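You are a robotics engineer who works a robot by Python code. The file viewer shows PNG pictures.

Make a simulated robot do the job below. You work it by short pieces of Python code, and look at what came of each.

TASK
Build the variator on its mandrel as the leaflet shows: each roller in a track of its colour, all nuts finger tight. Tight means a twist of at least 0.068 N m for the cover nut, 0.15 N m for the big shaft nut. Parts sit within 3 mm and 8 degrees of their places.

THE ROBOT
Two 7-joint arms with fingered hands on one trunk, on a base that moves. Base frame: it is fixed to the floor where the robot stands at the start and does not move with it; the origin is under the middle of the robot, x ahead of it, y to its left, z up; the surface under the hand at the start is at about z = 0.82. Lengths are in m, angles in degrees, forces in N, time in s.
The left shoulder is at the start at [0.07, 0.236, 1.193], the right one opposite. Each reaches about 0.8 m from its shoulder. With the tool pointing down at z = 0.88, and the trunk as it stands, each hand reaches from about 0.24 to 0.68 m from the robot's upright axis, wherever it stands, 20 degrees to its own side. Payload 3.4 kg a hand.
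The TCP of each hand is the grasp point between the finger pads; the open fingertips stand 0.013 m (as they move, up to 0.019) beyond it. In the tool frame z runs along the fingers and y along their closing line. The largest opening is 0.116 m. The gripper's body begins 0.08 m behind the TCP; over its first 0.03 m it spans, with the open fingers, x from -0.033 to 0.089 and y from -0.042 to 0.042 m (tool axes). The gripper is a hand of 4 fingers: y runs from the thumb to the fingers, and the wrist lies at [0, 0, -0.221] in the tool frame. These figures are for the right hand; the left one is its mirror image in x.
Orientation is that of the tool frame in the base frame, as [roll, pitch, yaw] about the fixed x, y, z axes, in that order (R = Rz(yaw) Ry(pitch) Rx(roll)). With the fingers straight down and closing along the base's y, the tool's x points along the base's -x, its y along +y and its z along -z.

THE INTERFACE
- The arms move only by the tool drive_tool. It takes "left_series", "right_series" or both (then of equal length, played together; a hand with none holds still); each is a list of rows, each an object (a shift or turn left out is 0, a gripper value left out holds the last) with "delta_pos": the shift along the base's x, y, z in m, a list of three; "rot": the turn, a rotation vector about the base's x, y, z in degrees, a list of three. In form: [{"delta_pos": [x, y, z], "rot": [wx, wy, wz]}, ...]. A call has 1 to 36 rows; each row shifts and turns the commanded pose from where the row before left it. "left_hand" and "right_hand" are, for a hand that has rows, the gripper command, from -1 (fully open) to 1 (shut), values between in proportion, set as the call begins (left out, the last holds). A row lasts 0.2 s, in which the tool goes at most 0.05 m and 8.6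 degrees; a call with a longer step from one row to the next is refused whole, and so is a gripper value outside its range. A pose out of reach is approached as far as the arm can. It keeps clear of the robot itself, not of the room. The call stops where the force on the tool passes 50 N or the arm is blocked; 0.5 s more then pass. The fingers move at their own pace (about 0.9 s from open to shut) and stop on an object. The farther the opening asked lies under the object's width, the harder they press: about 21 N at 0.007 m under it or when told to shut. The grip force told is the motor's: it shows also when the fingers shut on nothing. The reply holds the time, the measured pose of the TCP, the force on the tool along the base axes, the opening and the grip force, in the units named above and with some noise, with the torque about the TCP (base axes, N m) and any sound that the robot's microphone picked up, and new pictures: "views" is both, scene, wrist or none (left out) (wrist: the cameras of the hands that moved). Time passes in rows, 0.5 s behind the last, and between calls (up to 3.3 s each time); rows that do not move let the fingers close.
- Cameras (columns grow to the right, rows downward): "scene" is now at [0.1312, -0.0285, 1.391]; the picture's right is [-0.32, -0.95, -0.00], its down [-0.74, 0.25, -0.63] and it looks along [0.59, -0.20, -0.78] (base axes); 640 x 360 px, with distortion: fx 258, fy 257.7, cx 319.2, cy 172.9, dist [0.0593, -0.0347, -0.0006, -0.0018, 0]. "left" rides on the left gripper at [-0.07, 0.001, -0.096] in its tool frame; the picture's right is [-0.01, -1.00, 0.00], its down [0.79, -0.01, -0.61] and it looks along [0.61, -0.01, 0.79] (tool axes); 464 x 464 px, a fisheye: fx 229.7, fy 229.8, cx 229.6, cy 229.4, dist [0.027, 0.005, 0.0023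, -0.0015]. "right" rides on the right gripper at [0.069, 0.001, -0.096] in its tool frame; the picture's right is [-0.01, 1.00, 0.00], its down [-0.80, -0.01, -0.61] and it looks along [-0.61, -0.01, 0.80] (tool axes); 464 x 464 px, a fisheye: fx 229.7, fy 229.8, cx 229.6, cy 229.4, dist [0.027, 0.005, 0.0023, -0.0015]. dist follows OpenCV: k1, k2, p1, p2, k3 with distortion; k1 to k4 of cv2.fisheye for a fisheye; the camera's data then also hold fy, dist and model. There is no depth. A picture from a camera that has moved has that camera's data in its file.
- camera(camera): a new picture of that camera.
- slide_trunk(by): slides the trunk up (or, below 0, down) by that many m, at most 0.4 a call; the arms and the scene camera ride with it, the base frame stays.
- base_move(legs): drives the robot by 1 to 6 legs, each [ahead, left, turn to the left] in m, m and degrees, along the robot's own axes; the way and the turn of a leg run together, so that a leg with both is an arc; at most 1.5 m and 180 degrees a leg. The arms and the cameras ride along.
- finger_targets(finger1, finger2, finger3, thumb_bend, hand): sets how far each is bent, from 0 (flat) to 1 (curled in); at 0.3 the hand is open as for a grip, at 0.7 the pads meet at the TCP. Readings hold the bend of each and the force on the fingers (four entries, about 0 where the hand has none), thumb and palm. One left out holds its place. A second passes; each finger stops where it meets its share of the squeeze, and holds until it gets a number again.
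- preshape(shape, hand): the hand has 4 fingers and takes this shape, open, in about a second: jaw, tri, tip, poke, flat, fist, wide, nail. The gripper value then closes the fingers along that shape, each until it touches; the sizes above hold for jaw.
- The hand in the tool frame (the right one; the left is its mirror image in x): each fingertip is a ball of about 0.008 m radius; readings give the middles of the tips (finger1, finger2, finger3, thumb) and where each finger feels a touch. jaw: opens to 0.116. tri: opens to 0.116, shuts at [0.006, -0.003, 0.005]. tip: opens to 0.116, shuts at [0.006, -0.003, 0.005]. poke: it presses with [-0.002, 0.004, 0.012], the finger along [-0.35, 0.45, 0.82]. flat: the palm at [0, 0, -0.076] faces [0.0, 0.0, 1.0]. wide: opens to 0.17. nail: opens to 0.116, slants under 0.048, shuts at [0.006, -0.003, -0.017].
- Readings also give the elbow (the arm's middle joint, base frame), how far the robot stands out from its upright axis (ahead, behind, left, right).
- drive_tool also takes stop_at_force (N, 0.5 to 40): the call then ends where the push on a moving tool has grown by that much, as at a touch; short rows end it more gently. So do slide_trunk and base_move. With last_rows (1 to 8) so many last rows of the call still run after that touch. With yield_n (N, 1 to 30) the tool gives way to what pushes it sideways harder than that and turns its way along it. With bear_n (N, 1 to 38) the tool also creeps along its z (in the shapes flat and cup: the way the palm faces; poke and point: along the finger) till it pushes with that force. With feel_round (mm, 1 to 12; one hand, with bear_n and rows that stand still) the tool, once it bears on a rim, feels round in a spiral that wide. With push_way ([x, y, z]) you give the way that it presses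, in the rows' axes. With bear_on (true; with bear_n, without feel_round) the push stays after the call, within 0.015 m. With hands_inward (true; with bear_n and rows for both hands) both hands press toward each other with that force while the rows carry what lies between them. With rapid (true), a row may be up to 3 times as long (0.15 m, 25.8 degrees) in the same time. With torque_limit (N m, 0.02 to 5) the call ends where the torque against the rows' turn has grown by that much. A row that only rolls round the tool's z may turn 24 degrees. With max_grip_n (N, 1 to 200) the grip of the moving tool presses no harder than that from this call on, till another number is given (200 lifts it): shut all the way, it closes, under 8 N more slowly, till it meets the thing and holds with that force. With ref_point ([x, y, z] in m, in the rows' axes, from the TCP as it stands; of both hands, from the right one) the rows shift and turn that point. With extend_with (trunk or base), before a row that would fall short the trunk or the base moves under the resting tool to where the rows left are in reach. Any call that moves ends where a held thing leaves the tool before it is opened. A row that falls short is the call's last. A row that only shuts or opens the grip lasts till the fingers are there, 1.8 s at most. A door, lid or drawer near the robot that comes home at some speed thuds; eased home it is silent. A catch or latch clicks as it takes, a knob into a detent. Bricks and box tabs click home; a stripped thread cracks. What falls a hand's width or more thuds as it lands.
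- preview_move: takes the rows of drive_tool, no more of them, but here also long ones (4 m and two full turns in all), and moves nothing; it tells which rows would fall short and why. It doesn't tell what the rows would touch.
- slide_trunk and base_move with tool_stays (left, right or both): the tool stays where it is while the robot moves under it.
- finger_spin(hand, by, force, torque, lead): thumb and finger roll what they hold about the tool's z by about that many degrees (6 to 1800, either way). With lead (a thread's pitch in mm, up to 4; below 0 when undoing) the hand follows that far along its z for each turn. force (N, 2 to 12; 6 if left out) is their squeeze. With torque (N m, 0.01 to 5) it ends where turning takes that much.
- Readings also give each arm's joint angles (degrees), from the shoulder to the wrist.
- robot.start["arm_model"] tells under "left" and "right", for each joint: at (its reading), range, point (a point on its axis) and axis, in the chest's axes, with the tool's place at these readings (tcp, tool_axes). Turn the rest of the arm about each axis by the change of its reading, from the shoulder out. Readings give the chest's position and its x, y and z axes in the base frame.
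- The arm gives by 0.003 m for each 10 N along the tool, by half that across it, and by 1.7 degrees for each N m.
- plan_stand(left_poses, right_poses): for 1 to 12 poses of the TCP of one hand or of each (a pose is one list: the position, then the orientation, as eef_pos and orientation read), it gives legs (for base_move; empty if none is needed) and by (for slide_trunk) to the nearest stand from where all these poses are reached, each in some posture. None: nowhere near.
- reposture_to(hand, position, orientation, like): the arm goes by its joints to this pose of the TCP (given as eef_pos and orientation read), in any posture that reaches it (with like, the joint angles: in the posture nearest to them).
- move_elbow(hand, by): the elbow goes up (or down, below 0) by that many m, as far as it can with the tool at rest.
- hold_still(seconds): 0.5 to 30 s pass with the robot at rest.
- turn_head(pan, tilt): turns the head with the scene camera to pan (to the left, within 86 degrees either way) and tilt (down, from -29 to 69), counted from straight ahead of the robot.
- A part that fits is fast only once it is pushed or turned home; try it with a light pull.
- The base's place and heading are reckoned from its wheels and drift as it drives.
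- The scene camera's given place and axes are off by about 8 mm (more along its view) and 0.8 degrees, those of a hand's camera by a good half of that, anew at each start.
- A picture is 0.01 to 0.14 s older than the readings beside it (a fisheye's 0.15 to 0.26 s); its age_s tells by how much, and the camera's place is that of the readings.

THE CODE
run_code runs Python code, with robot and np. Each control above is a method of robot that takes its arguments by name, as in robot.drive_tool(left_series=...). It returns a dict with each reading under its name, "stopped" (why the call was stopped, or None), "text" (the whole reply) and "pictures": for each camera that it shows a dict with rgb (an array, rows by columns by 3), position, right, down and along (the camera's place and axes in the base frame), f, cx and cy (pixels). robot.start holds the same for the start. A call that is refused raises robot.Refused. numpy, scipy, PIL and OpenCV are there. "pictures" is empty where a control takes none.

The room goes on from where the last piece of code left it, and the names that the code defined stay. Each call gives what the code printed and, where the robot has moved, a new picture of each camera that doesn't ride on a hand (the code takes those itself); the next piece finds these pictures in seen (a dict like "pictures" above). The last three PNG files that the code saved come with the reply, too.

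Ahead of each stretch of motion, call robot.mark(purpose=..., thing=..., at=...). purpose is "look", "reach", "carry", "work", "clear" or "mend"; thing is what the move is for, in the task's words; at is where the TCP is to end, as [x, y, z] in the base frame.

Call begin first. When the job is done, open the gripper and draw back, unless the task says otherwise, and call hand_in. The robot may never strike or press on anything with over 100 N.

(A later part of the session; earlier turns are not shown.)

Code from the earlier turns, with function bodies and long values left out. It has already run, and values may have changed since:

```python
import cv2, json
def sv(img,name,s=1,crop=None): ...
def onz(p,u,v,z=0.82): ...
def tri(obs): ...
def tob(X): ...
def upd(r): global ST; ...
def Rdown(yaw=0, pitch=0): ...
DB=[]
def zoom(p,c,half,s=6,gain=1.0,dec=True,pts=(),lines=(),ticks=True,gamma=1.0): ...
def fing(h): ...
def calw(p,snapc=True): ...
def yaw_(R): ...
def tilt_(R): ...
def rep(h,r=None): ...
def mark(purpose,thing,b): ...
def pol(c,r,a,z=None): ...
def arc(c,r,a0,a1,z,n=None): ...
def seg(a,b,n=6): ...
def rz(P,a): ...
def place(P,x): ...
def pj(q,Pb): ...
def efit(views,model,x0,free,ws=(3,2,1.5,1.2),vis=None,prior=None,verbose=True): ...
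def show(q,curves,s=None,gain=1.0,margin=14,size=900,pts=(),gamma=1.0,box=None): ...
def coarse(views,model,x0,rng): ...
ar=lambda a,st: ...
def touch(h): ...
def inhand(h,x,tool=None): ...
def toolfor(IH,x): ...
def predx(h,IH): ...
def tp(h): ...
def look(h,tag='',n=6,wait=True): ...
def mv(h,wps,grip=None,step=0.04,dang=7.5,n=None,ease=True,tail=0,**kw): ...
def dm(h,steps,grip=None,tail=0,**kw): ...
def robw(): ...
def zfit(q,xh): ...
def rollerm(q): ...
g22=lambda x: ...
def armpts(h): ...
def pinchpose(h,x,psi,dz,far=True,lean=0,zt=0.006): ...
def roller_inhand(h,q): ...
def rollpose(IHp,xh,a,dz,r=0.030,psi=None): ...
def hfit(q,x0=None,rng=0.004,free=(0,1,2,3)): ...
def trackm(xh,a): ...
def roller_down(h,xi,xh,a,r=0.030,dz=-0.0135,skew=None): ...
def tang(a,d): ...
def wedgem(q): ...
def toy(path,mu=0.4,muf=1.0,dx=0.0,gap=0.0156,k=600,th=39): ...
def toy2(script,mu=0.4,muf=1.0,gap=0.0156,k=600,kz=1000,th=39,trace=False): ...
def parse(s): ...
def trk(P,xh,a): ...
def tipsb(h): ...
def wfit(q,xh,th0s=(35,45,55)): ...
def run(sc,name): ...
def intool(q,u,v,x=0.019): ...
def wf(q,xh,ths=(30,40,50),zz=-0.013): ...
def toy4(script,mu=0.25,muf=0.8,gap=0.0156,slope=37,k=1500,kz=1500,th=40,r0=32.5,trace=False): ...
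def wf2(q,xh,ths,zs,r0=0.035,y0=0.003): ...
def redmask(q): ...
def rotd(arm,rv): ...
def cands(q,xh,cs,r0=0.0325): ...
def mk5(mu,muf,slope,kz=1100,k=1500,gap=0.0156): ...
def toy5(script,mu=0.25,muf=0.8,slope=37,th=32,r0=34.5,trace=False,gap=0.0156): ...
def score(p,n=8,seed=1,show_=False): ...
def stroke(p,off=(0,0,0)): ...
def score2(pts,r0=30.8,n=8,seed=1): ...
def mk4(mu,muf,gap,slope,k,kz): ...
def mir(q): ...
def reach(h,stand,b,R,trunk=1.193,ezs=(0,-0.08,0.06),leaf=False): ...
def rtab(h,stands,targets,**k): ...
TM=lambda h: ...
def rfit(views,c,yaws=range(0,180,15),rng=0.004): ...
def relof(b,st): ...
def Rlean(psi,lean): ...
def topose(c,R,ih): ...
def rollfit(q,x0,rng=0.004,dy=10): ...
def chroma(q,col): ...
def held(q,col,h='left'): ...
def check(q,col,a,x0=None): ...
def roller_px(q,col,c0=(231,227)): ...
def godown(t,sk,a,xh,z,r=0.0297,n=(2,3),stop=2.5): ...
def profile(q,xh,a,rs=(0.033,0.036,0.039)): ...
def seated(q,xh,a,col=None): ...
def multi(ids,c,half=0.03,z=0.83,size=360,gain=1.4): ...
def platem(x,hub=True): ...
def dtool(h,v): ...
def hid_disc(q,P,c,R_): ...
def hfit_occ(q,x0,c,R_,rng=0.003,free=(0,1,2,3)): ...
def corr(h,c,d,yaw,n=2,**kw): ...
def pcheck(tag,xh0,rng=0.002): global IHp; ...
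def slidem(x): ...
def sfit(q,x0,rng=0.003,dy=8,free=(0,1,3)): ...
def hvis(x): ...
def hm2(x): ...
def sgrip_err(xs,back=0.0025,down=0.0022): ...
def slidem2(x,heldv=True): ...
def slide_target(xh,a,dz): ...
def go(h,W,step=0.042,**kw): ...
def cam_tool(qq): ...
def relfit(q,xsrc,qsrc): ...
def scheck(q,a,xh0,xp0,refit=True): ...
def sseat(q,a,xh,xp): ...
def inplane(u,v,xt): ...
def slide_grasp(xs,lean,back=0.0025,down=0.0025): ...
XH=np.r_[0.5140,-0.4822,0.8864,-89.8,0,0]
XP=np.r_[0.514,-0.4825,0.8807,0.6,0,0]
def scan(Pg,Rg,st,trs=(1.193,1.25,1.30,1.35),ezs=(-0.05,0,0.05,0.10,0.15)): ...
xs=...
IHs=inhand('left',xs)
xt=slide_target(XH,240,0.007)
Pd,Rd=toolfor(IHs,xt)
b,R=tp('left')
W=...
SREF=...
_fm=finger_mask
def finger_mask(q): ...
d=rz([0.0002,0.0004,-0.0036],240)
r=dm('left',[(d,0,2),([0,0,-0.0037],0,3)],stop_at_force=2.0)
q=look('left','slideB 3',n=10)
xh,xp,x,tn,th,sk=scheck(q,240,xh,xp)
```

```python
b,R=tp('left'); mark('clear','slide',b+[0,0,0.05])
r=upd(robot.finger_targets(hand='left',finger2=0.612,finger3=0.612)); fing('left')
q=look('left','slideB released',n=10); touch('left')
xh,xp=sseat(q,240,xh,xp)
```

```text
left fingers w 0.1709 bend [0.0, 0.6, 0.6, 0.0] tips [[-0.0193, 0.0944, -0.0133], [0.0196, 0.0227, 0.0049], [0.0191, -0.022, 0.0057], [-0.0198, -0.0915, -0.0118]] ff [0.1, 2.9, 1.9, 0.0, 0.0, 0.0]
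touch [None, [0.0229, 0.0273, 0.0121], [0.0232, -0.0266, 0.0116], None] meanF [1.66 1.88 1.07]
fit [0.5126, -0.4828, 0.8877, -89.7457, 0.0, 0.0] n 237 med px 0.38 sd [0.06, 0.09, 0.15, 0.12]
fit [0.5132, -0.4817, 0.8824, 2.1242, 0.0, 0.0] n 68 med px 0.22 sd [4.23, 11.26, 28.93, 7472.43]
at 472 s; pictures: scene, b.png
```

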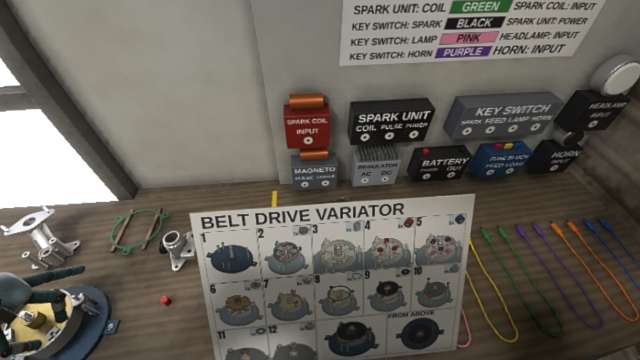

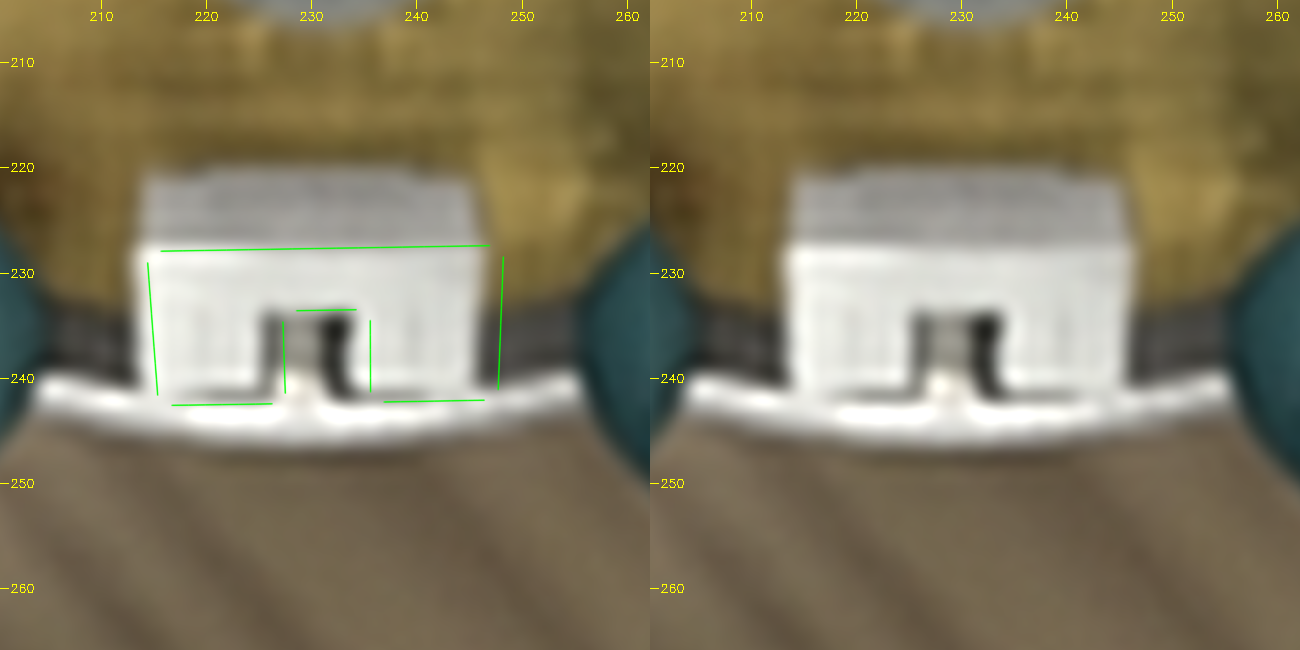

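```python
b,R=tp('left')
r=mv('left',[(b+[0,0,0.06],R)],step=0.03)
q=look('left','three slides',n=10); Q3S=q['id']
sv(zoom(q,pj(q,XH[:3])[0],85,5.5,1.0),'a.png')
ids=[51,146,q['id'],[p['id'] for p in DB if p['tag']=='slideC at B'][0]]
for p in DB[120:]:
    if p['cam']=='left':
        pp=calw(p); a=pj(pp,[0.737,-0.543,0.83])[0]
        if np.hypot(a[0]-231,a[1]-231)<215 and a[1]<300: print(p['id'],p['tag'],np.round(a),np.round(tob(pp['position']),2))
sv(multi([51,126,144],(0.72,-0.52),0.17,0.83,440,1.3),'b.png')
```

```text
left t=472.6 at [ 0.5028 -0.5037  0.9124] yaw 60.7 tilt [ 0.3 -0.2] F [-0.6  0.3 -0.5] M [-0.01 -0.    0.  ] w 0.1709 g 0.0 j [  97  140 -105  131 -101   85  -21] STOP: stopped in row 3 (left hand): the held thing left the tool; the commanded pose is now the measured one
  >> stops so far: 1
120  [404. 263.] [ 0.51 -0.36  1.  ]
121  [405. 263.] [ 0.51 -0.37  1.  ]
122  [406. 265.] [ 0.51 -0.37  0.99]
123  [398. 257.] [ 0.5  -0.37  0.99]
124  [401. 260.] [ 0.5  -0.37  0.99]
125  [401. 260.] [ 0.5  -0.37  0.99]
132 B hover [133. 253.] [ 0.42 -0.54  1.11]
176 slideC at B [185. 254.] [ 0.47 -0.48  1.1 ]
at 473 s; pictures: scene, a.png, b.png
```

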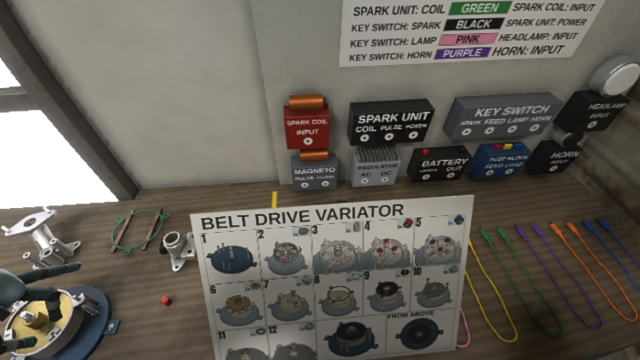

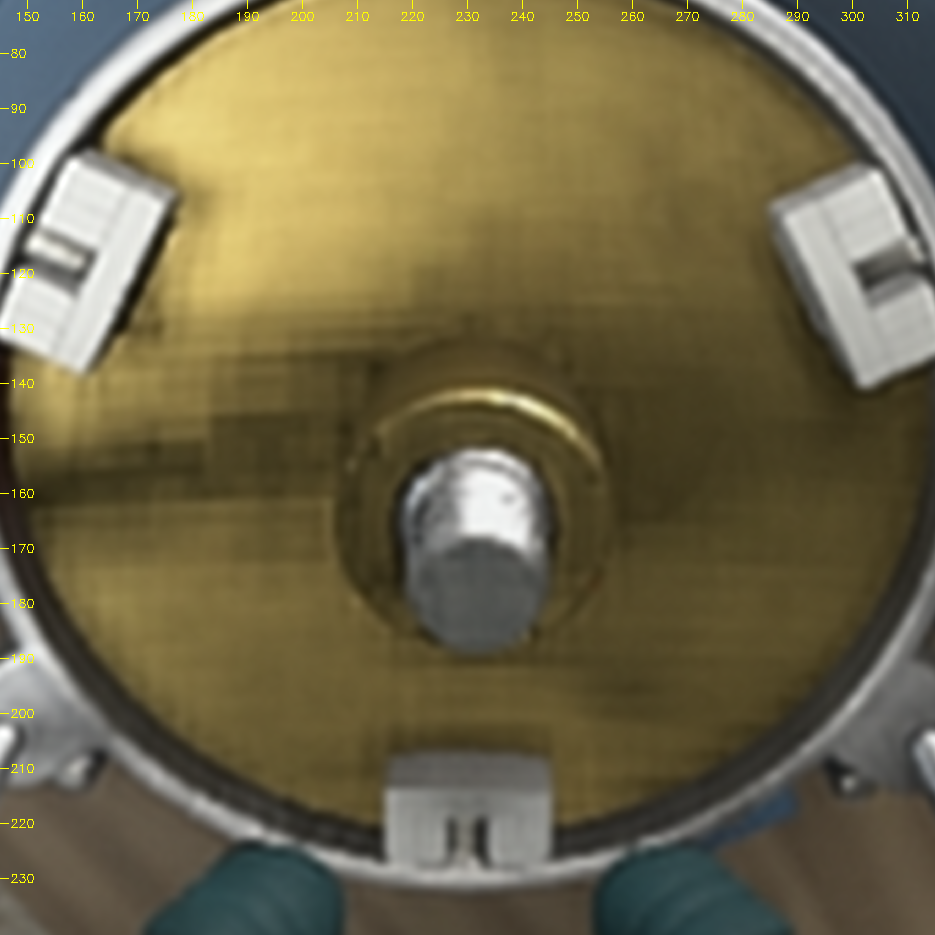

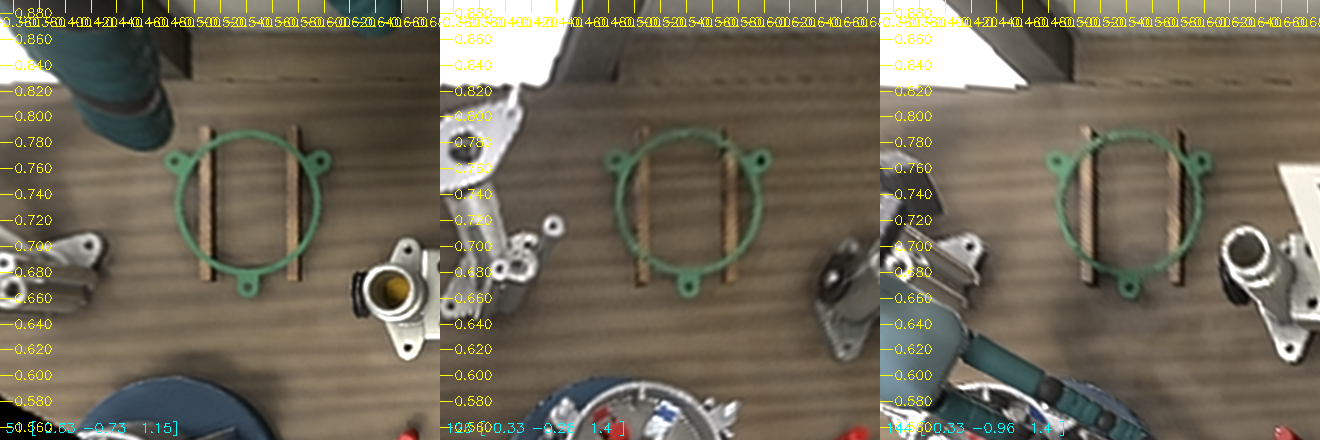

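```python
GP=[0.0567,0.0525,0.065,0.0082,0.0032]
def gasketm(x):
    ro,ri,re,we,rh=x[6:11] if len(x)>6 else GP
    L=[arc((0,0),ro,a+11,a+109,0,40) for a in (0,120,240)]+[arc((0,0),ri,0,360,0,120)]
    for a in (0,120,240): L+=[rz(np.vstack([seg((0.058,-we,0),(re-0.002,-we,0),4),arc((re,0),we,-90,90,0,14),seg((re-0.002,we,0),(0.058,we,0),4)]),a),rz(arc((re,0),rh,0,360,0,14),a)]
    return [place(P,x) for P in L]
vs=[calw(DB[i]) for i in (51,126,144,127)]
x0=np.r_[0.7335,-0.534,0.83,60,0,0,GP]
xg=efit(vs,gasketm,x0,[0,1,2,3],ws=(2,1.5,1.2))
xg2=efit(vs[:1],gasketm,xg,[0,1,3,6,7,8,9,10],ws=(1.5,1.2))
sv(np.hstack([show(v,gasketm(xg),size=430,margin=6,gain=1.3) for v in vs[:3]]),'a.png')
v132=calw(DB[132]); v176=calw(DB[176])
sv(np.hstack([zoom(v,pj(v,[0.69,-0.38,0.90])[0],h,330/(2*h)*1.3,1.0)[:420,:420] for v,h in ((vs[1],40),(vs[2],45),(v132,50))]),'b.png')
```

```text
fit [0.7326, -0.5361, 0.8297, 59.7978, 0.0, 0.0, 0.0567, 0.0525, 0.065, 0.0082, 0.0032] n 1292 med px 0.30 sd [0.21, 0.18, 0.23, 0.25]
fit [0.7323, -0.5359, 0.8297, 60.4352, 0.0, 0.0, 0.0559, 0.0519, 0.0658, 0.0066, 0.0023] n 303 med px 0.22 sd [0.28, 0.26, 0.36, 0.29, 0.33, 0.57, 0.46, 0.53]
at 473 s; pictures: a.png, b.png
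```

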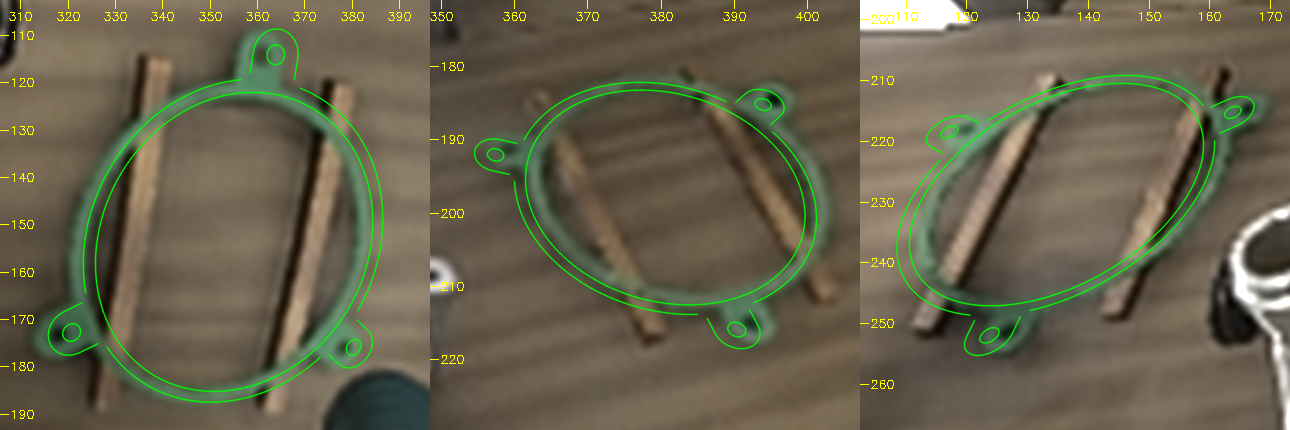

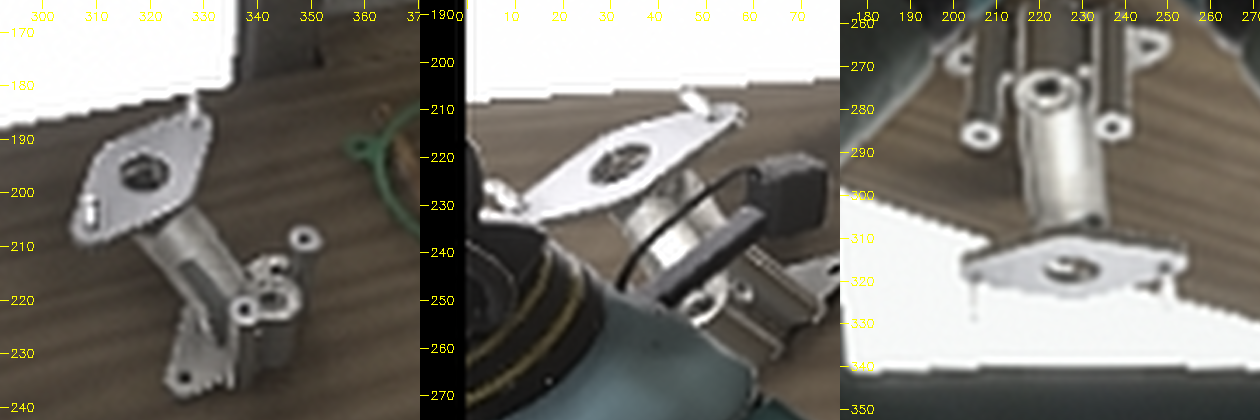

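```python
for nm,obs in (('flange centre',[(vs[1],319,196.5),(vs[2],32,221),(v132,227,318)]),('near stud top',[(vs[1],328,182),(vs[2],46,207),(v132,204.5,329)]),('boss',[(vs[1],349,208.5),(v132,206.5,286)])):
    X,e=tri(obs); print(nm,np.round(tob(X),3),np.round(e,1).tolist())
st=robw()
for yw in (90,-90):
    o=reach('left',st,[0.7325,-0.536,0.835],Rdown(yw),leaf=True); print(yw,o)
for yw in (90,30,150): print(yw,reach('left',st,[0.514,-0.482,0.90],Rdown(yw)))
q=calw(DB[Q3S]); sv(q['rgb'],'a.png',2)
# pins of the mandrel
v151=calw([p for p in DB if p['tag']=='ramp released'][0]); v165=calw([p for p in DB if p['tag']=='slideA released'][0])
for nm,obs in (('pin50',[(v151,152.0,148.5),(v165,134.3,196.0)]),('stud60',[(v151,131.5,184.5),(v165,133.5,219.5)])):
    X,e=tri(obs); d=tob(X)-[0.5124,-0.4812,0.8868]; print(nm,np.round(d*1e3,1),'r %.1f a %.1f'%(np.hypot(*d[:2])*1e3,np.degrees(np.arctan2(d[1],d[0]))),np.round(e,1).tolist())
```

```text
flange centre [ 0.72  -0.355  0.901] [[0.1, -0.3], [-0.3, -0.2], [0.1, -0.6]]
near stud top [ 0.744 -0.385  0.92 ] [[0.3, -0.1], [-0.4, -0.9], [0.5, -1.1]]
boss [ 0.677 -0.419  0.887] [[-0.0, 0.1], [-0.1, 0.1]]
90 (np.float64(29.39504515171504), array([  13.531 ,   73.4738,  -22.1893,   83.7901, -105.3807,   80.6505,   15.5269]), np.float64(0.1895344596665935), -0.08)
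-90 (np.float64(8.991477626695655), array([ 105.0279,   79.5915, -132.6263,   83.7451,  -83.7934,   62.8271, -163.0085]), np.float64(0.1914283769175676), 0)
90 (np.float64(15.234924198518769), array([ 67.1643, 131.7651, -93.8262, 126.3099, -90.0497,  64.2988,   9.3982]), 1, 0.06)
30 (np.float64(15.221990799577156), array([ 67.173 , 131.778 , -93.8357, 126.3051, -90.0484,  64.3002, -50.6213]), 1, 0.06)
150 (np.float64(15.254012957528175), array([ 67.1505, 131.746 , -93.8127, 126.2948, -90.0411,  64.2952,  69.402 ]), 1, 0.06)
pin50 [44.7 51.6 -7.1] r 68.2 a 49.1 [[-0.7, 0.1], [0.3, -0.6]]
stud60 [32.3 56.1 16.8] r 64.7 a 60.0 [[-0.1, 0.0], [0.1, -0.1]]
at 473 s; pictures: a.png
```

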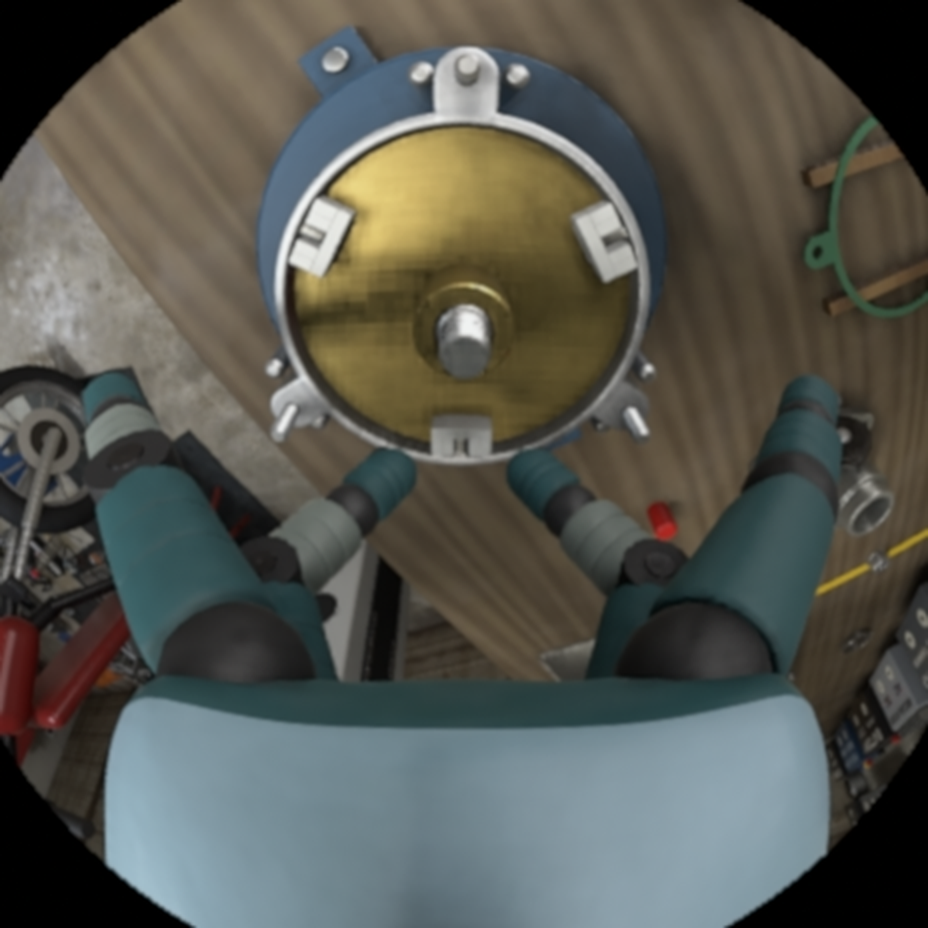

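```python
GP=[0.056,0.052,0.0652,0.0068,0.0028]
xg=np.r_[0.7324,-0.536,0.8297,60.2,0,0]
b,R=tp('left')
r=mv('left',[(b+[0,0,0.035],R)],step=0.035,ease=False)
Pg=np.r_[xg[:2],0.8345]; Rg=Rdown(90.2)
mark('reach','gasket',Pg)
W=[((0.60,-0.52,0.96),Rdown(75)),((0.71,-0.534,0.925),Rdown(88)),(Pg+[0,0,0.032],Rg)]
r=go('left',W,step=0.04,grip=-1); fing('left')
q=look('left','gasket hover',n=8)
xg=efit([q],gasketm,coarse([q],gasketm,xg,{0:ar(0.004,0.001),1:ar(0.004,0.001)}),[0,1,3],ws=(2,1.5,1.2))
xg2=efit([q],gasketm,np.r_[xg,GP],[0,1,3,6,7,8,9,10],ws=(1.5,1.2))
print(np.round(inhand('left',xg)[0]*1e3,1)); rep('left')
sv(show(q,gasketm(xg2),size=900,gain=1.3),'a.png'); sv(q['rgb'],'b.png',2)
```

```text
left t=474.1 at [ 0.5028 -0.5037  0.9474] yaw 60.7 tilt [ 0.3 -0.2] F [ 0.8 -0.3 -0.1] M [0.01 0.02 0.  ] w 0.1709 g 0.1 j [ 96 140 -97 133 -96  90 -21]
  >> stops so far: 1
preview left : every row is in reach
left t=477.0 at [ 0.7324 -0.536   0.8665] yaw 90.2 tilt [-0.  0.] F [-0.1  0.3  0.2] M [-0.01 -0.01 -0.02] w 0.1689 g 0.0 j [  90   86 -109   87  -89   72   17]
  >> stops so far: 1
left wide w 0.1689 bend [0.0, 0.01, 0.0, 0.0] tips [[-0.0188, 0.0931, -0.0131], [0.0188, 0.0907, -0.0109], [0.0189, -0.0951, -0.0139], [-0.019, -0.0944, -0.0132]] ff [0.0, 0.1, 0.1, 0.1, 0.0, 0.0]
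fit [0.7349, -0.5421, 0.8297, 60.1817, 0.0, 0.0] n 319 med px 0.35 sd [0.1, 0.12, 0.23]
fit [0.7347, -0.5423, 0.8297, 60.2717, 0.0, 0.0, 0.0564, 0.0516, 0.0653, 0.0082, 0.0032] n 348 med px 0.11 sd [0.06, 0.07, 0.08, 0.07, 0.07, 0.12, 0.11, 0.09]
[ 5.8 -4.5 37.6]
left t=477.5 at [ 0.7303 -0.5364  0.8673] yaw 90.2 tilt [0. 0.] F [0.9 0.1 0. ] M [-0.04 -0.01  0.03] w 0.1689 g 0.1 j [  90   86 -109   87  -89   72   17]
at 477 s; pictures: scene, a.png, b.png
```

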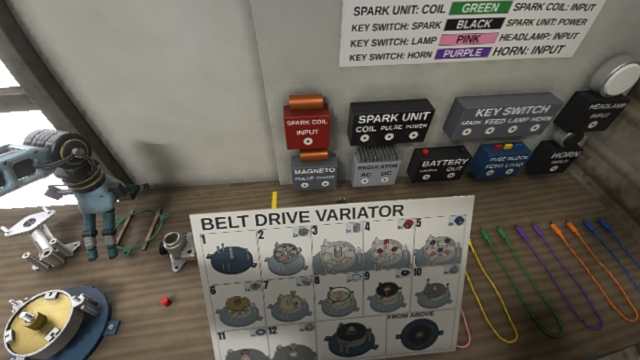

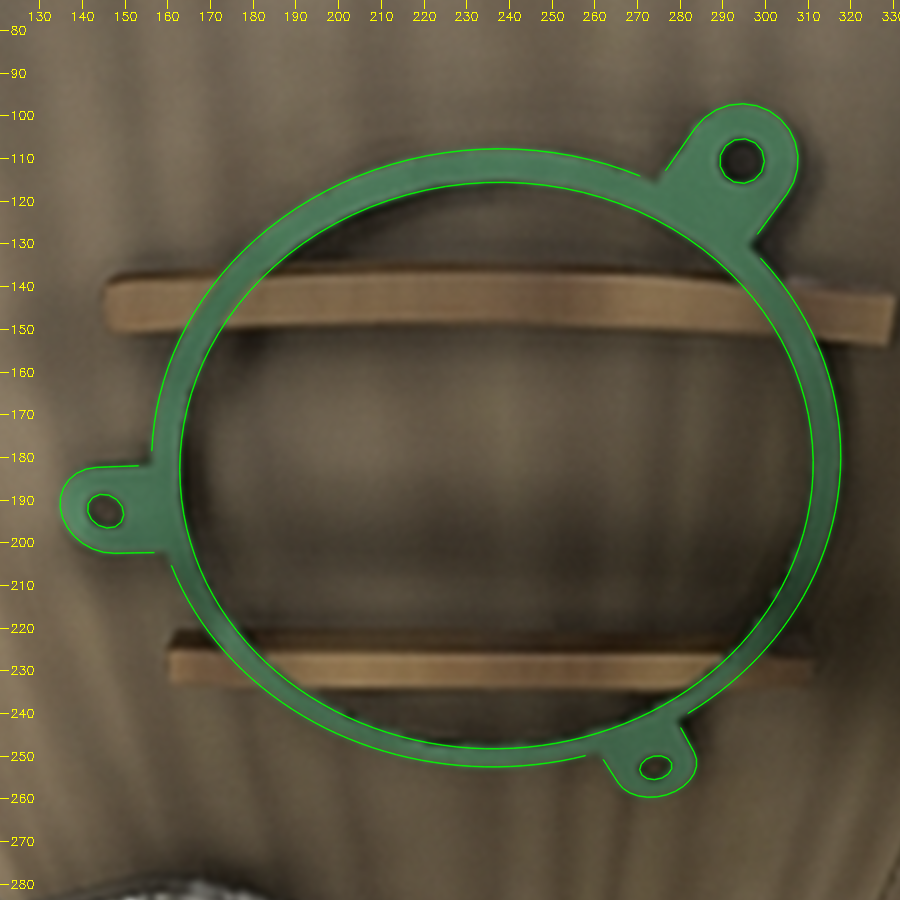

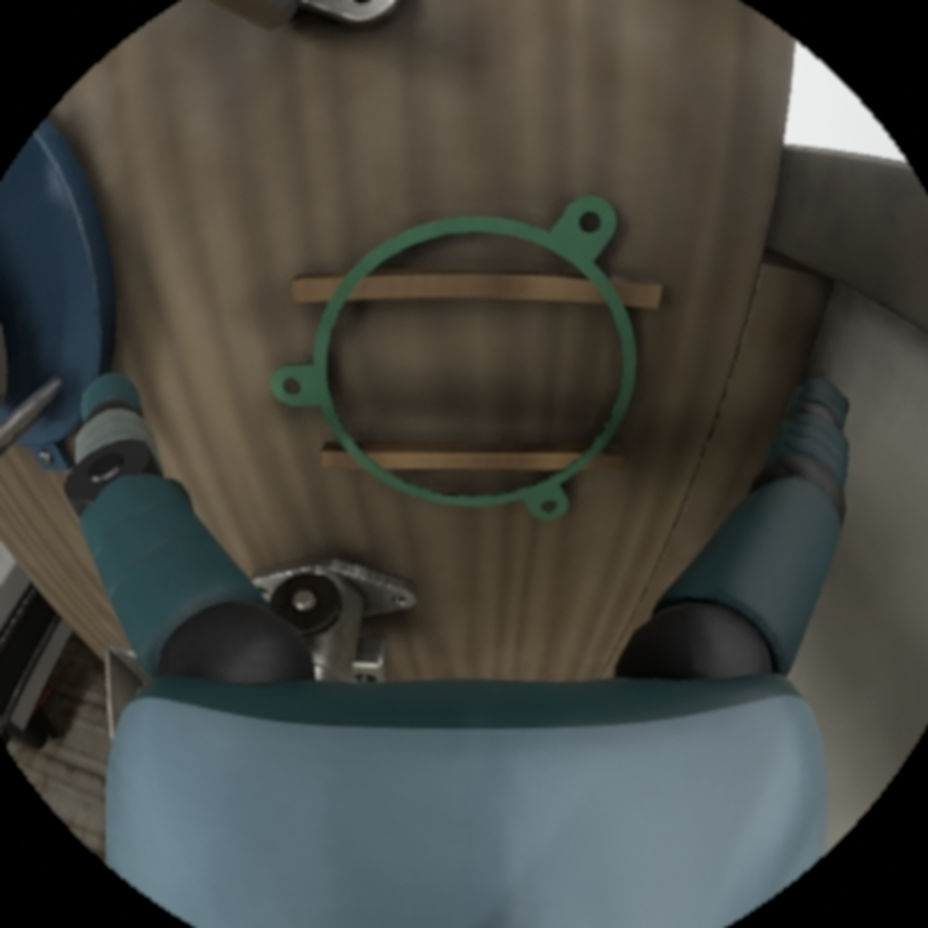

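```python
GP=[0.0562,0.0514,0.065,0.0082,0.0032]
xg=efit([q],gasketm,np.r_[xg2[:6]],[0,1,2,3],ws=(1.5,1.2))
ih=inhand('left',xg)[0]; print(np.round(ih*1e3,1))
d=dtool('left',[ih[0]*0.8,ih[1]*0.8,0.016])
r=dm('left',[(d,0,4)],grip=-0.39); fing('left')
q=look('left','gasket mid',n=8)
xg=efit([q],gasketm,xg,[0,1,2,3],ws=(2,1.5,1.2)); ih=inhand('left',xg)[0]; print(np.round(ih*1e3,1)); fing('left')
sv(show(q,gasketm(xg),size=900,gain=1.3,margin=25),'a.png')
```

```text
fit [0.7347, -0.542, 0.8302, 60.2531, 0.0, 0.0] n 348 med px 0.12 sd [0.06, 0.06, 0.12, 0.07]
[ 5.7 -4.3 37. ]
left t=478.9 at [ 0.7338 -0.5409  0.8513] yaw 90.2 tilt [0. 0.] F [ 0.4  0.7 -1.2] M [-0.04 -0.   -0.01] w 0.1150 g 0.1 j [  88   84 -110   85  -88   69   17]
  >> stops so far: 1
left wide w 0.115 bend [0.3, 0.31, 0.31, 0.31] tips [[-0.0192, 0.0653, 0.0036], [0.0187, 0.0647, 0.0048], [0.0185, -0.0646, 0.0051], [-0.0189, -0.0661, 0.0041]] ff [0.1, 0.0, 0.0, 0.0, 0.0, 0.0]
fit [0.7335, -0.5425, 0.8307, 60.2205, 0.0, 0.0] n 347 med px 0.14 sd [0.05, 0.06, 0.11, 0.07]
[ 1.9  0.5 20.3]
left wide w 0.1158 bend [0.29, 0.3, 0.3, 0.26] tips [[-0.0188, 0.067, 0.0042], [0.019, 0.0654, 0.0046], [0.0186, -0.0658, 0.0054], [-0.0193, -0.067, 0.0044]] ff [0.2, 0.0, 0.0, 0.0, 0.0, 0.0]
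at 479 s; pictures: scene, a.png
```

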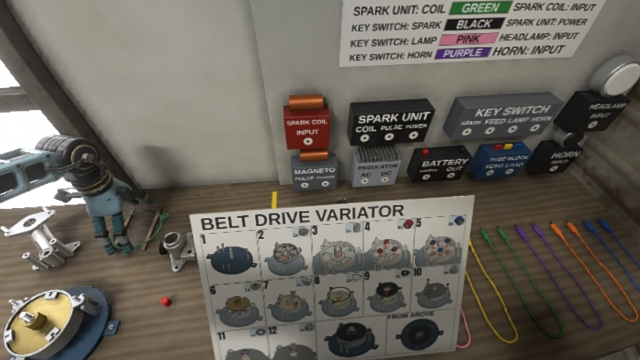

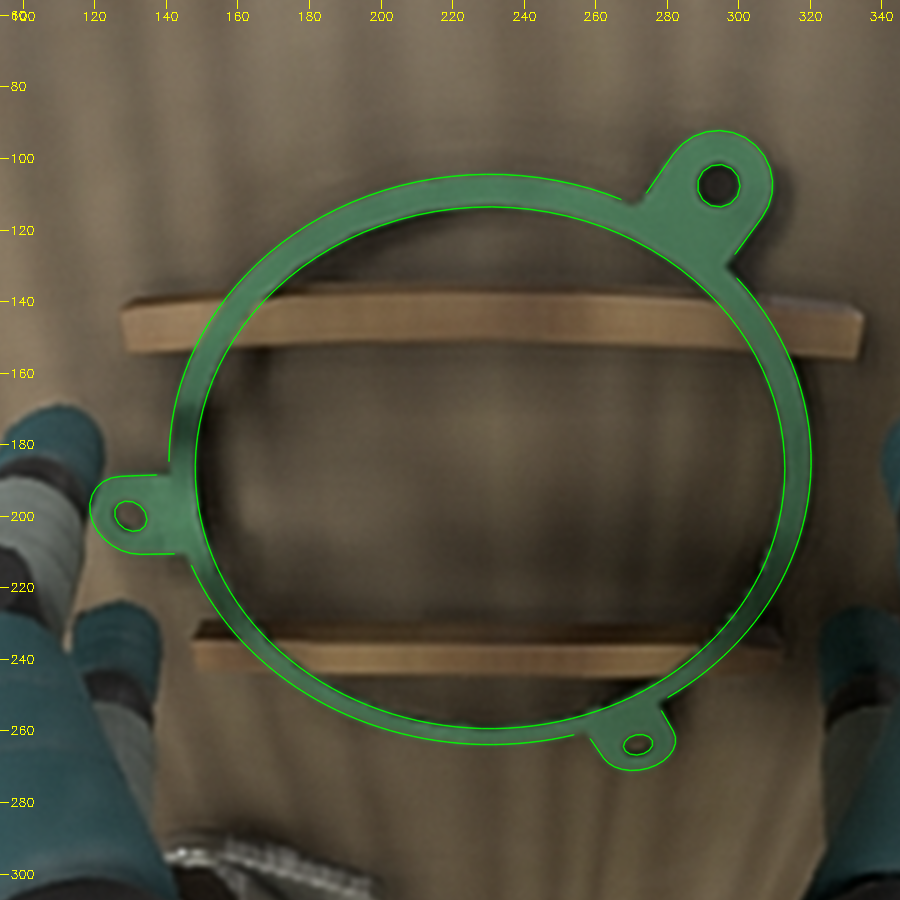

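```python
r=dm('left',[(dtool('left',[0.0015,0.0002,0.005]),0,1),(dtool('left',[0,0,0.0108]),0,3)],stop_at_force=3)
q=look('left','gasket down',n=8)
xg=efit([q],gasketm,xg,[0,1,2,3],ws=(2,1.5,1.2)); ih=inhand('left',xg)[0]; print(np.round(ih*1e3,1)); fing('left'); touch('left')
if abs(ih[0])<0.0015 and abs(ih[1])<0.002 and abs(ih[2]-0.0045)<0.0013:
    r=upd(robot.finger_targets(hand='left',finger1=0.39,finger2=0.39,finger3=0.39,thumb_bend=0.39)); fing('left')
    q=look('left','gasket grip',n=8); fing('left'); touch('left')
    xg=efit([q],gasketm,xg,[0,1,2,3,4,5],ws=(2,1.5,1.2)); IHg=inhand('left',xg); print(np.round(IHg[0]*1e3,1))
sv(show(q,gasketm(xg),size=900,gain=1.3,margin=25),'a.png')
```

```text
left t=480.7 at [ 0.7337 -0.5421  0.8352] yaw 90.2 tilt [ 0. -0.] F [-0.7 -0.5 -0.3] M [ 0.01 -0.03 -0.02] w 0.1159 g 0.2 j [  86   82 -110   84  -88   66   18]
  >> stops so far: 1
fit [0.7342, -0.5416, 0.8308, 60.2692, 0.0, 0.0] n 341 med px 0.15 sd [0.05, 0.06, 0.09, 0.07]
[-0.9 -0.6  4.5]
left wide w 0.1159 bend [0.29, 0.29, 0.3, 0.26] tips [[-0.0188, 0.067, 0.0042], [0.0187, 0.0673, 0.0039], [0.0186, -0.0658, 0.0054], [-0.0193, -0.067, 0.0044]] ff [0.0, 0.1, 0.0, 0.1, 0.1, 0.0]
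touch None meanF [ 0.09 -0.13 -0.18]
left fingers w 0.0995 bend [0.33, 0.32, 0.37, 0.41] tips [[-0.0184, 0.0623, 0.004], [0.0199, 0.0634, 0.0026], [0.0188, -0.0557, 0.0051], [-0.0183, -0.0528, 0.0041]] ff [3.2, 2.9, 0.2, 0.0, 5.9, 0.1]
left fingers w 0.0982 bend [0.32, 0.32, 0.39, 0.41] tips [[-0.019, 0.063, 0.0045], [0.0192, 0.0644, 0.0032], [0.0188, -0.0543, 0.0053], [-0.0181, -0.0501, 0.005]] ff [3.3, 3.7, 0.9, 0.0, 6.5, 0.1]
touch [[-0.0171, 0.0586, 0.0078], [0.0173, 0.0597, 0.0073], [0.0156, -0.0461, 0.0042], [-0.0152, -0.045, 0.0048]] meanF [0.33 0.08 3.19]
fit [0.7345, -0.542, 0.8302, 60.0087, 0.1143, 1.7988] n 191 med px 0.23 sd [0.21, 0.21, 0.27, 0.25, 0.38, 0.44]
[-0.5 -0.8  5. ]
at 483 s; pictures: scene, a.png
```

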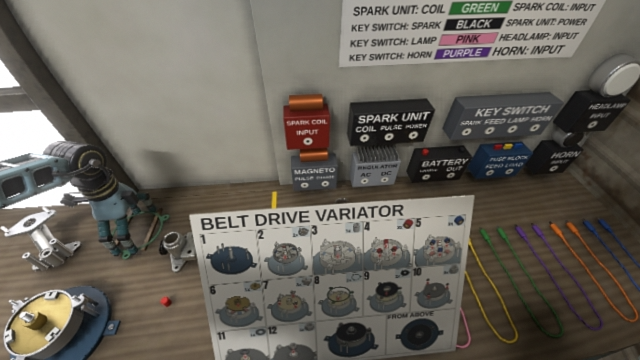

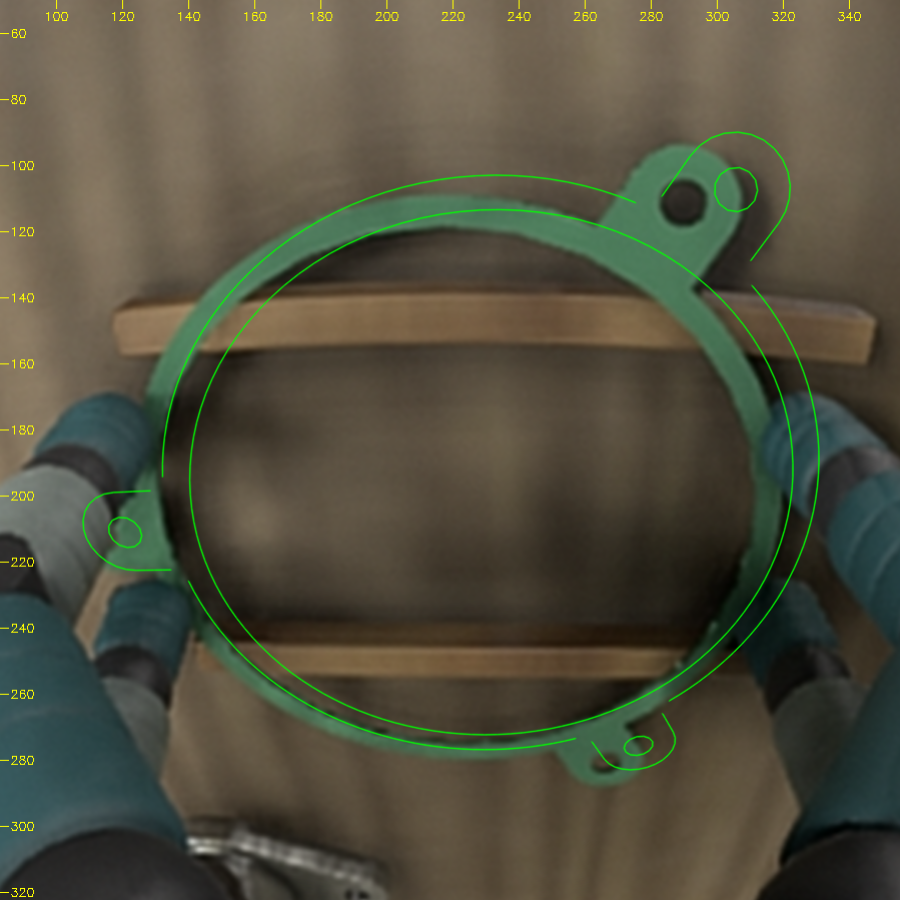

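```python
def gmask(q):
    im=q['rgbf']; g=(im[...,1]>im[...,0]*1.25)&(im[...,1]>im[...,2]*1.1)&(im[...,1]>25)
    return cv2.dilate(g.astype(np.uint8),np.ones((5,5),np.uint8))
def gvis(q):
    m=gmask(q)
    def vis(qq,ci,c):
        a=np.round(pj(qq,c)).astype(int).clip(0,463); return m[a[:,1],a[:,0]]>0
    return vis
x1=coarse([q],gasketm,np.r_[xg[:3],60.2,0,0],{0:ar(0.008,0.001)-0.004,1:ar(0.005,0.001),2:ar(0.002,0.002)})
xg=efit([q],gasketm,x1,[0,1,2,3,4,5],ws=(3,2,1.5,1.2),vis=gvis(q)); IHg=inhand('left',xg); print(np.round(IHg[0]*1e3,1))
sv(show(q,gasketm(xg),size=900,gain=1.3,margin=25),'a.png')
```

```text
fit [0.727, -0.5447, 0.8302, 60.2661, -0.4479, -1.7351] n 310 med px 0.15 sd [0.08, 0.06, 0.15, 0.09, 0.19, 0.2]
[2.2 6.6 5. ]
at 483 s; pictures: a.png
```

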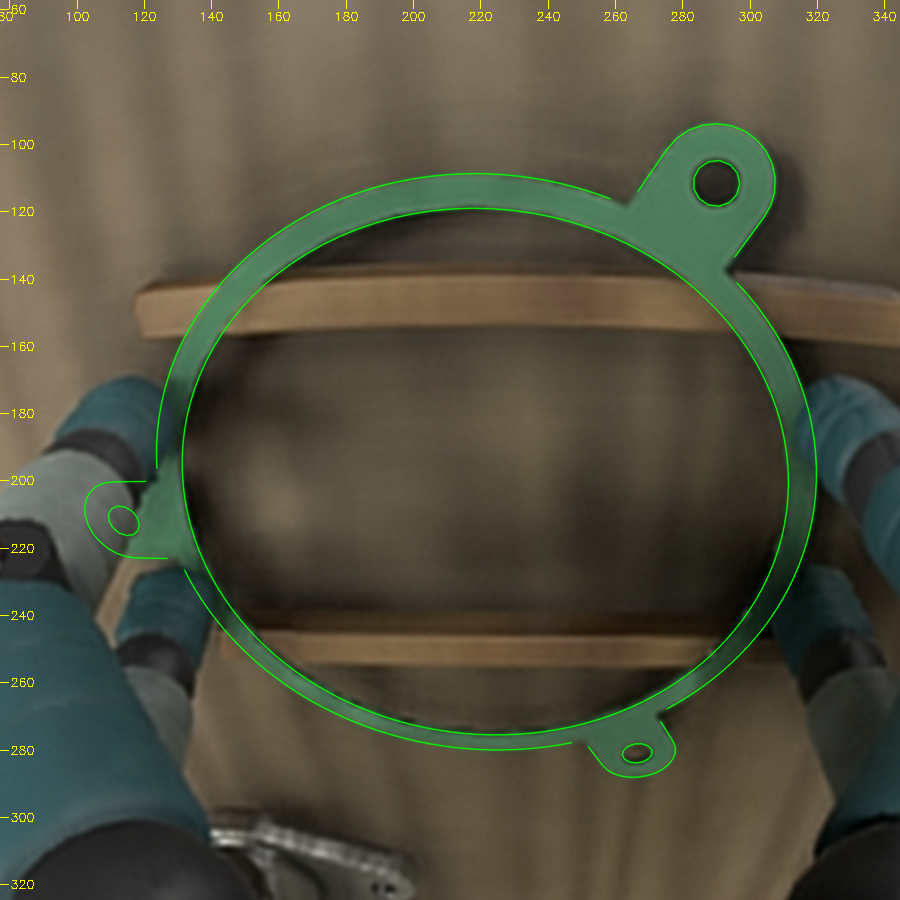

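```python
mark('carry','gasket',[0.52,-0.48,0.897])
r=dm('left',[([0,0,0.006],0,2),([0,0,0.010],0,2)])
q=look('left','gasket lifted',n=8); fing('left'); touch('left')
xg=efit([q],gasketm,predx('left',IHg),[0,1,2,3,4,5],ws=(3,2,1.5,1.2),vis=gvis(q)); IHg=inhand('left',xg); print(np.round(IHg[0]*1e3,1))
sv(show(q,gasketm(xg),size=900,gain=1.3,margin=25),'a.png')
```

```text
left t=484.3 at [ 0.7346 -0.5428  0.8431] yaw 90.2 tilt [0. 0.] F [ 0.3 -0.2 -0.4] M [ 0.03 -0.03 -0.03] w 0.0956 g 0.1 j [  87   83 -109   85  -88   68   18] STOP: stopped in row 4 (left hand): the held thing left the tool; the commanded pose is now the measured one
  >> stops so far: 1
left fingers w 0.0947 bend [0.36, 0.38, 0.39, 0.38] tips [[-0.0183, 0.0571, 0.0048], [0.0192, 0.0551, 0.0045], [0.0185, -0.0532, 0.0046], [-0.0192, -0.0526, 0.0046]] ff [0.1, 0.1, 0.0, 0.0, 0.0, 0.0]
touch None meanF [-0.41 -0.37 -0.15]
fit [0.7277, -0.5455, 0.8376, 59.0696, 0.4614, -1.0708] n 75 med px 0.25 sd [0.33, 0.23, 0.87, 0.51, 0.89, 0.78]
[2.7 7.  5.5]
at 485 s; pictures: scene, a.png
```

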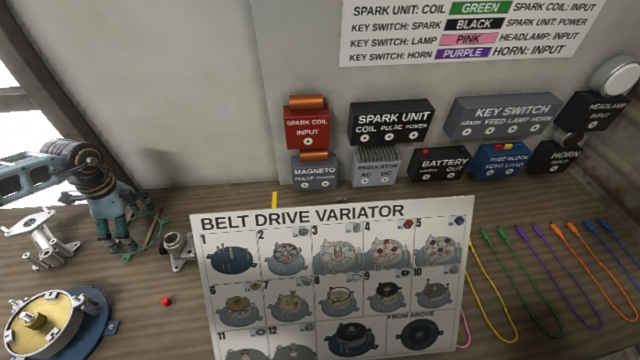

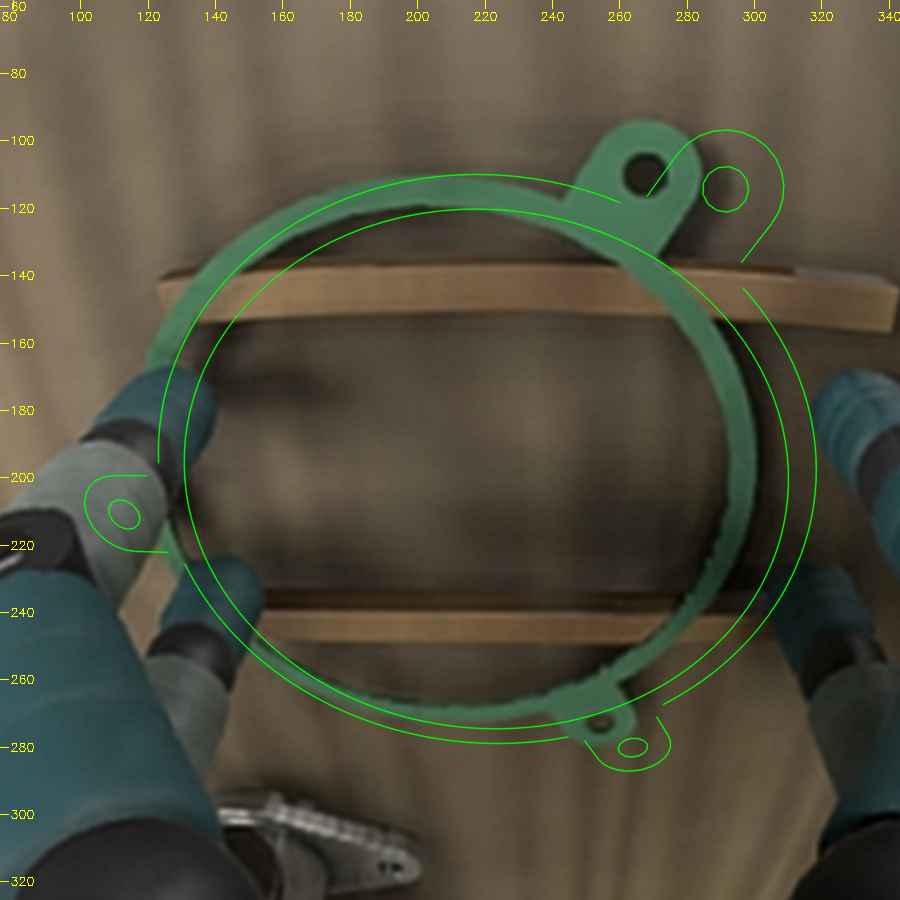

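```python
x1=coarse([q],gasketm,np.r_[0.720,-0.544,0.8306,60.2,0,0],{0:ar(0.008,0.001),1:ar(0.004,0.001),3:ar(4,2)})
xg=efit([q],gasketm,x1,[0,1,2,3,4,5],ws=(3,2,1.5,1.2),vis=gvis(q)); ih=inhand('left',xg)[0]; print(np.round(ih*1e3,1))
sv(show(q,gasketm(xg),size=900,gain=1.3,margin=25),'a.png')
for u_,v_ in ((123.5,139),(125,150),(342,142),(155,237),(305,238)): print(np.round(tob(onz(q,u_,v_,0.829)),4))
```

```text
fit [0.7196, -0.5465, 0.8306, 60.7482, 0.0131, 0.3345] n 279 med px 0.14 sd [0.07, 0.07, 0.23, 0.08, 0.24, 0.22]
[ 3.7 15.1 12.5]
[ 0.6763 -0.5031  0.829 ]
[ 0.6761 -0.5094  0.829 ]
[ 0.7939 -0.5028  0.829 ]
[ 0.6836 -0.5704  0.829 ]
[ 0.7849 -0.5697  0.829 ]
at 485 s; pictures: a.png
```

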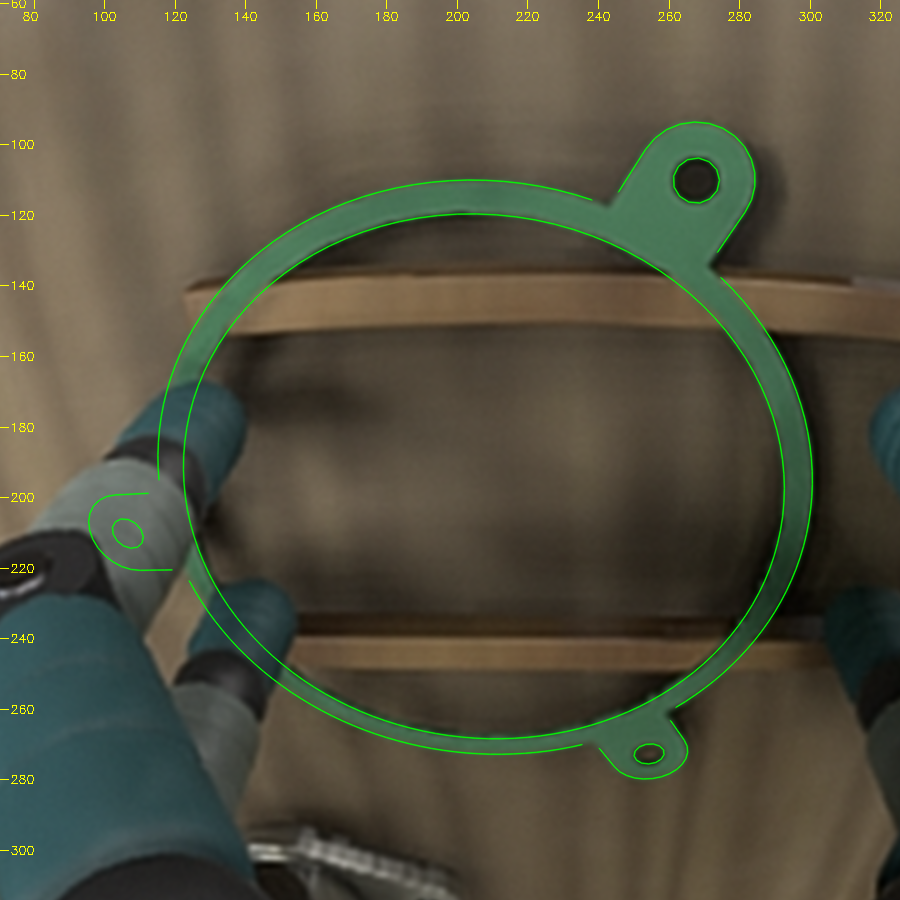

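```python
for u_,v_ in ((220,239.5),(220,248.5),(300,238.5),(220,150),(220,137)): print(np.round(tob(onz(q,u_,v_,0.8288)),4))
mark('mend','gasket',[0.7196,-0.5457,0.834])
b,R=tp('left'); tgt=np.array([0.7196,-0.5456,b[2]+0.004])
r=dm('left',[([0,0,0.004],0,1),((tgt-b-[0,0,0.004])*[0.93,0.9,1],1.6,3)],grip=-0.40)
q=look('left','gasket again',n=8); fing('left')
xg=efit([q],gasketm,xg,[0,1,2,3],ws=(3,2,1.5,1.2),vis=gvis(q)); ih=inhand('left',xg)[0]; print(np.round(ih*1e3,1)); print(np.round(tipsb('left'),4)); rep('left')
sv(show(q,gasketm(xg),size=900,gain=1.3,margin=25),'a.png')
for u_,v_ in ((220,239.5),): pass
```

```text
[ 0.7277 -0.5717  0.8288]
[ 0.7276 -0.5797  0.8288]
[ 0.7815 -0.5703  0.8288]
[ 0.7283 -0.5116  0.8288]
[ 0.7283 -0.5046  0.8288]
left t=486.1 at [ 0.7207 -0.5453  0.8471] yaw 91.8 tilt [0. 0.] F [-0.1 -0.1  0. ] M [0.02 0.01 0.02] w 0.1189 g 0.1 j [  87   86 -109   90  -90   68   21]
  >> stops so far: 1
left wide w 0.1189 bend [0.28, 0.28, 0.29, 0.31] tips [[-0.0195, 0.0676, 0.0041], [0.0191, 0.0682, 0.0041], [0.0186, -0.0686, 0.0034], [-0.0186, -0.0667, 0.004]] ff [0.0, 0.0, 0.0, 0.0, 0.0, 0.0]
fit [0.719, -0.5458, 0.831, 60.767, 0.0131, 0.3345] n 344 med px 0.15 sd [0.05, 0.06, 0.11, 0.08]
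[-0.1  1.3 15.7]
[[ 0.6522 -0.5282  0.8427]
 [ 0.6526 -0.5668  0.8427]
 [ 0.7894 -0.5626  0.8433]
 [ 0.7864 -0.5254  0.8427]]
left t=486.6 at [ 0.7203 -0.5459  0.8467] yaw 91.6 tilt [-0.  0.] F [-0.3  0.2  1.4] M [-0.01  0.03  0.01] w 0.1189 g 0.1 j [  87   86 -109   90  -90   68   21]
at 487 s; pictures: scene, a.png
```

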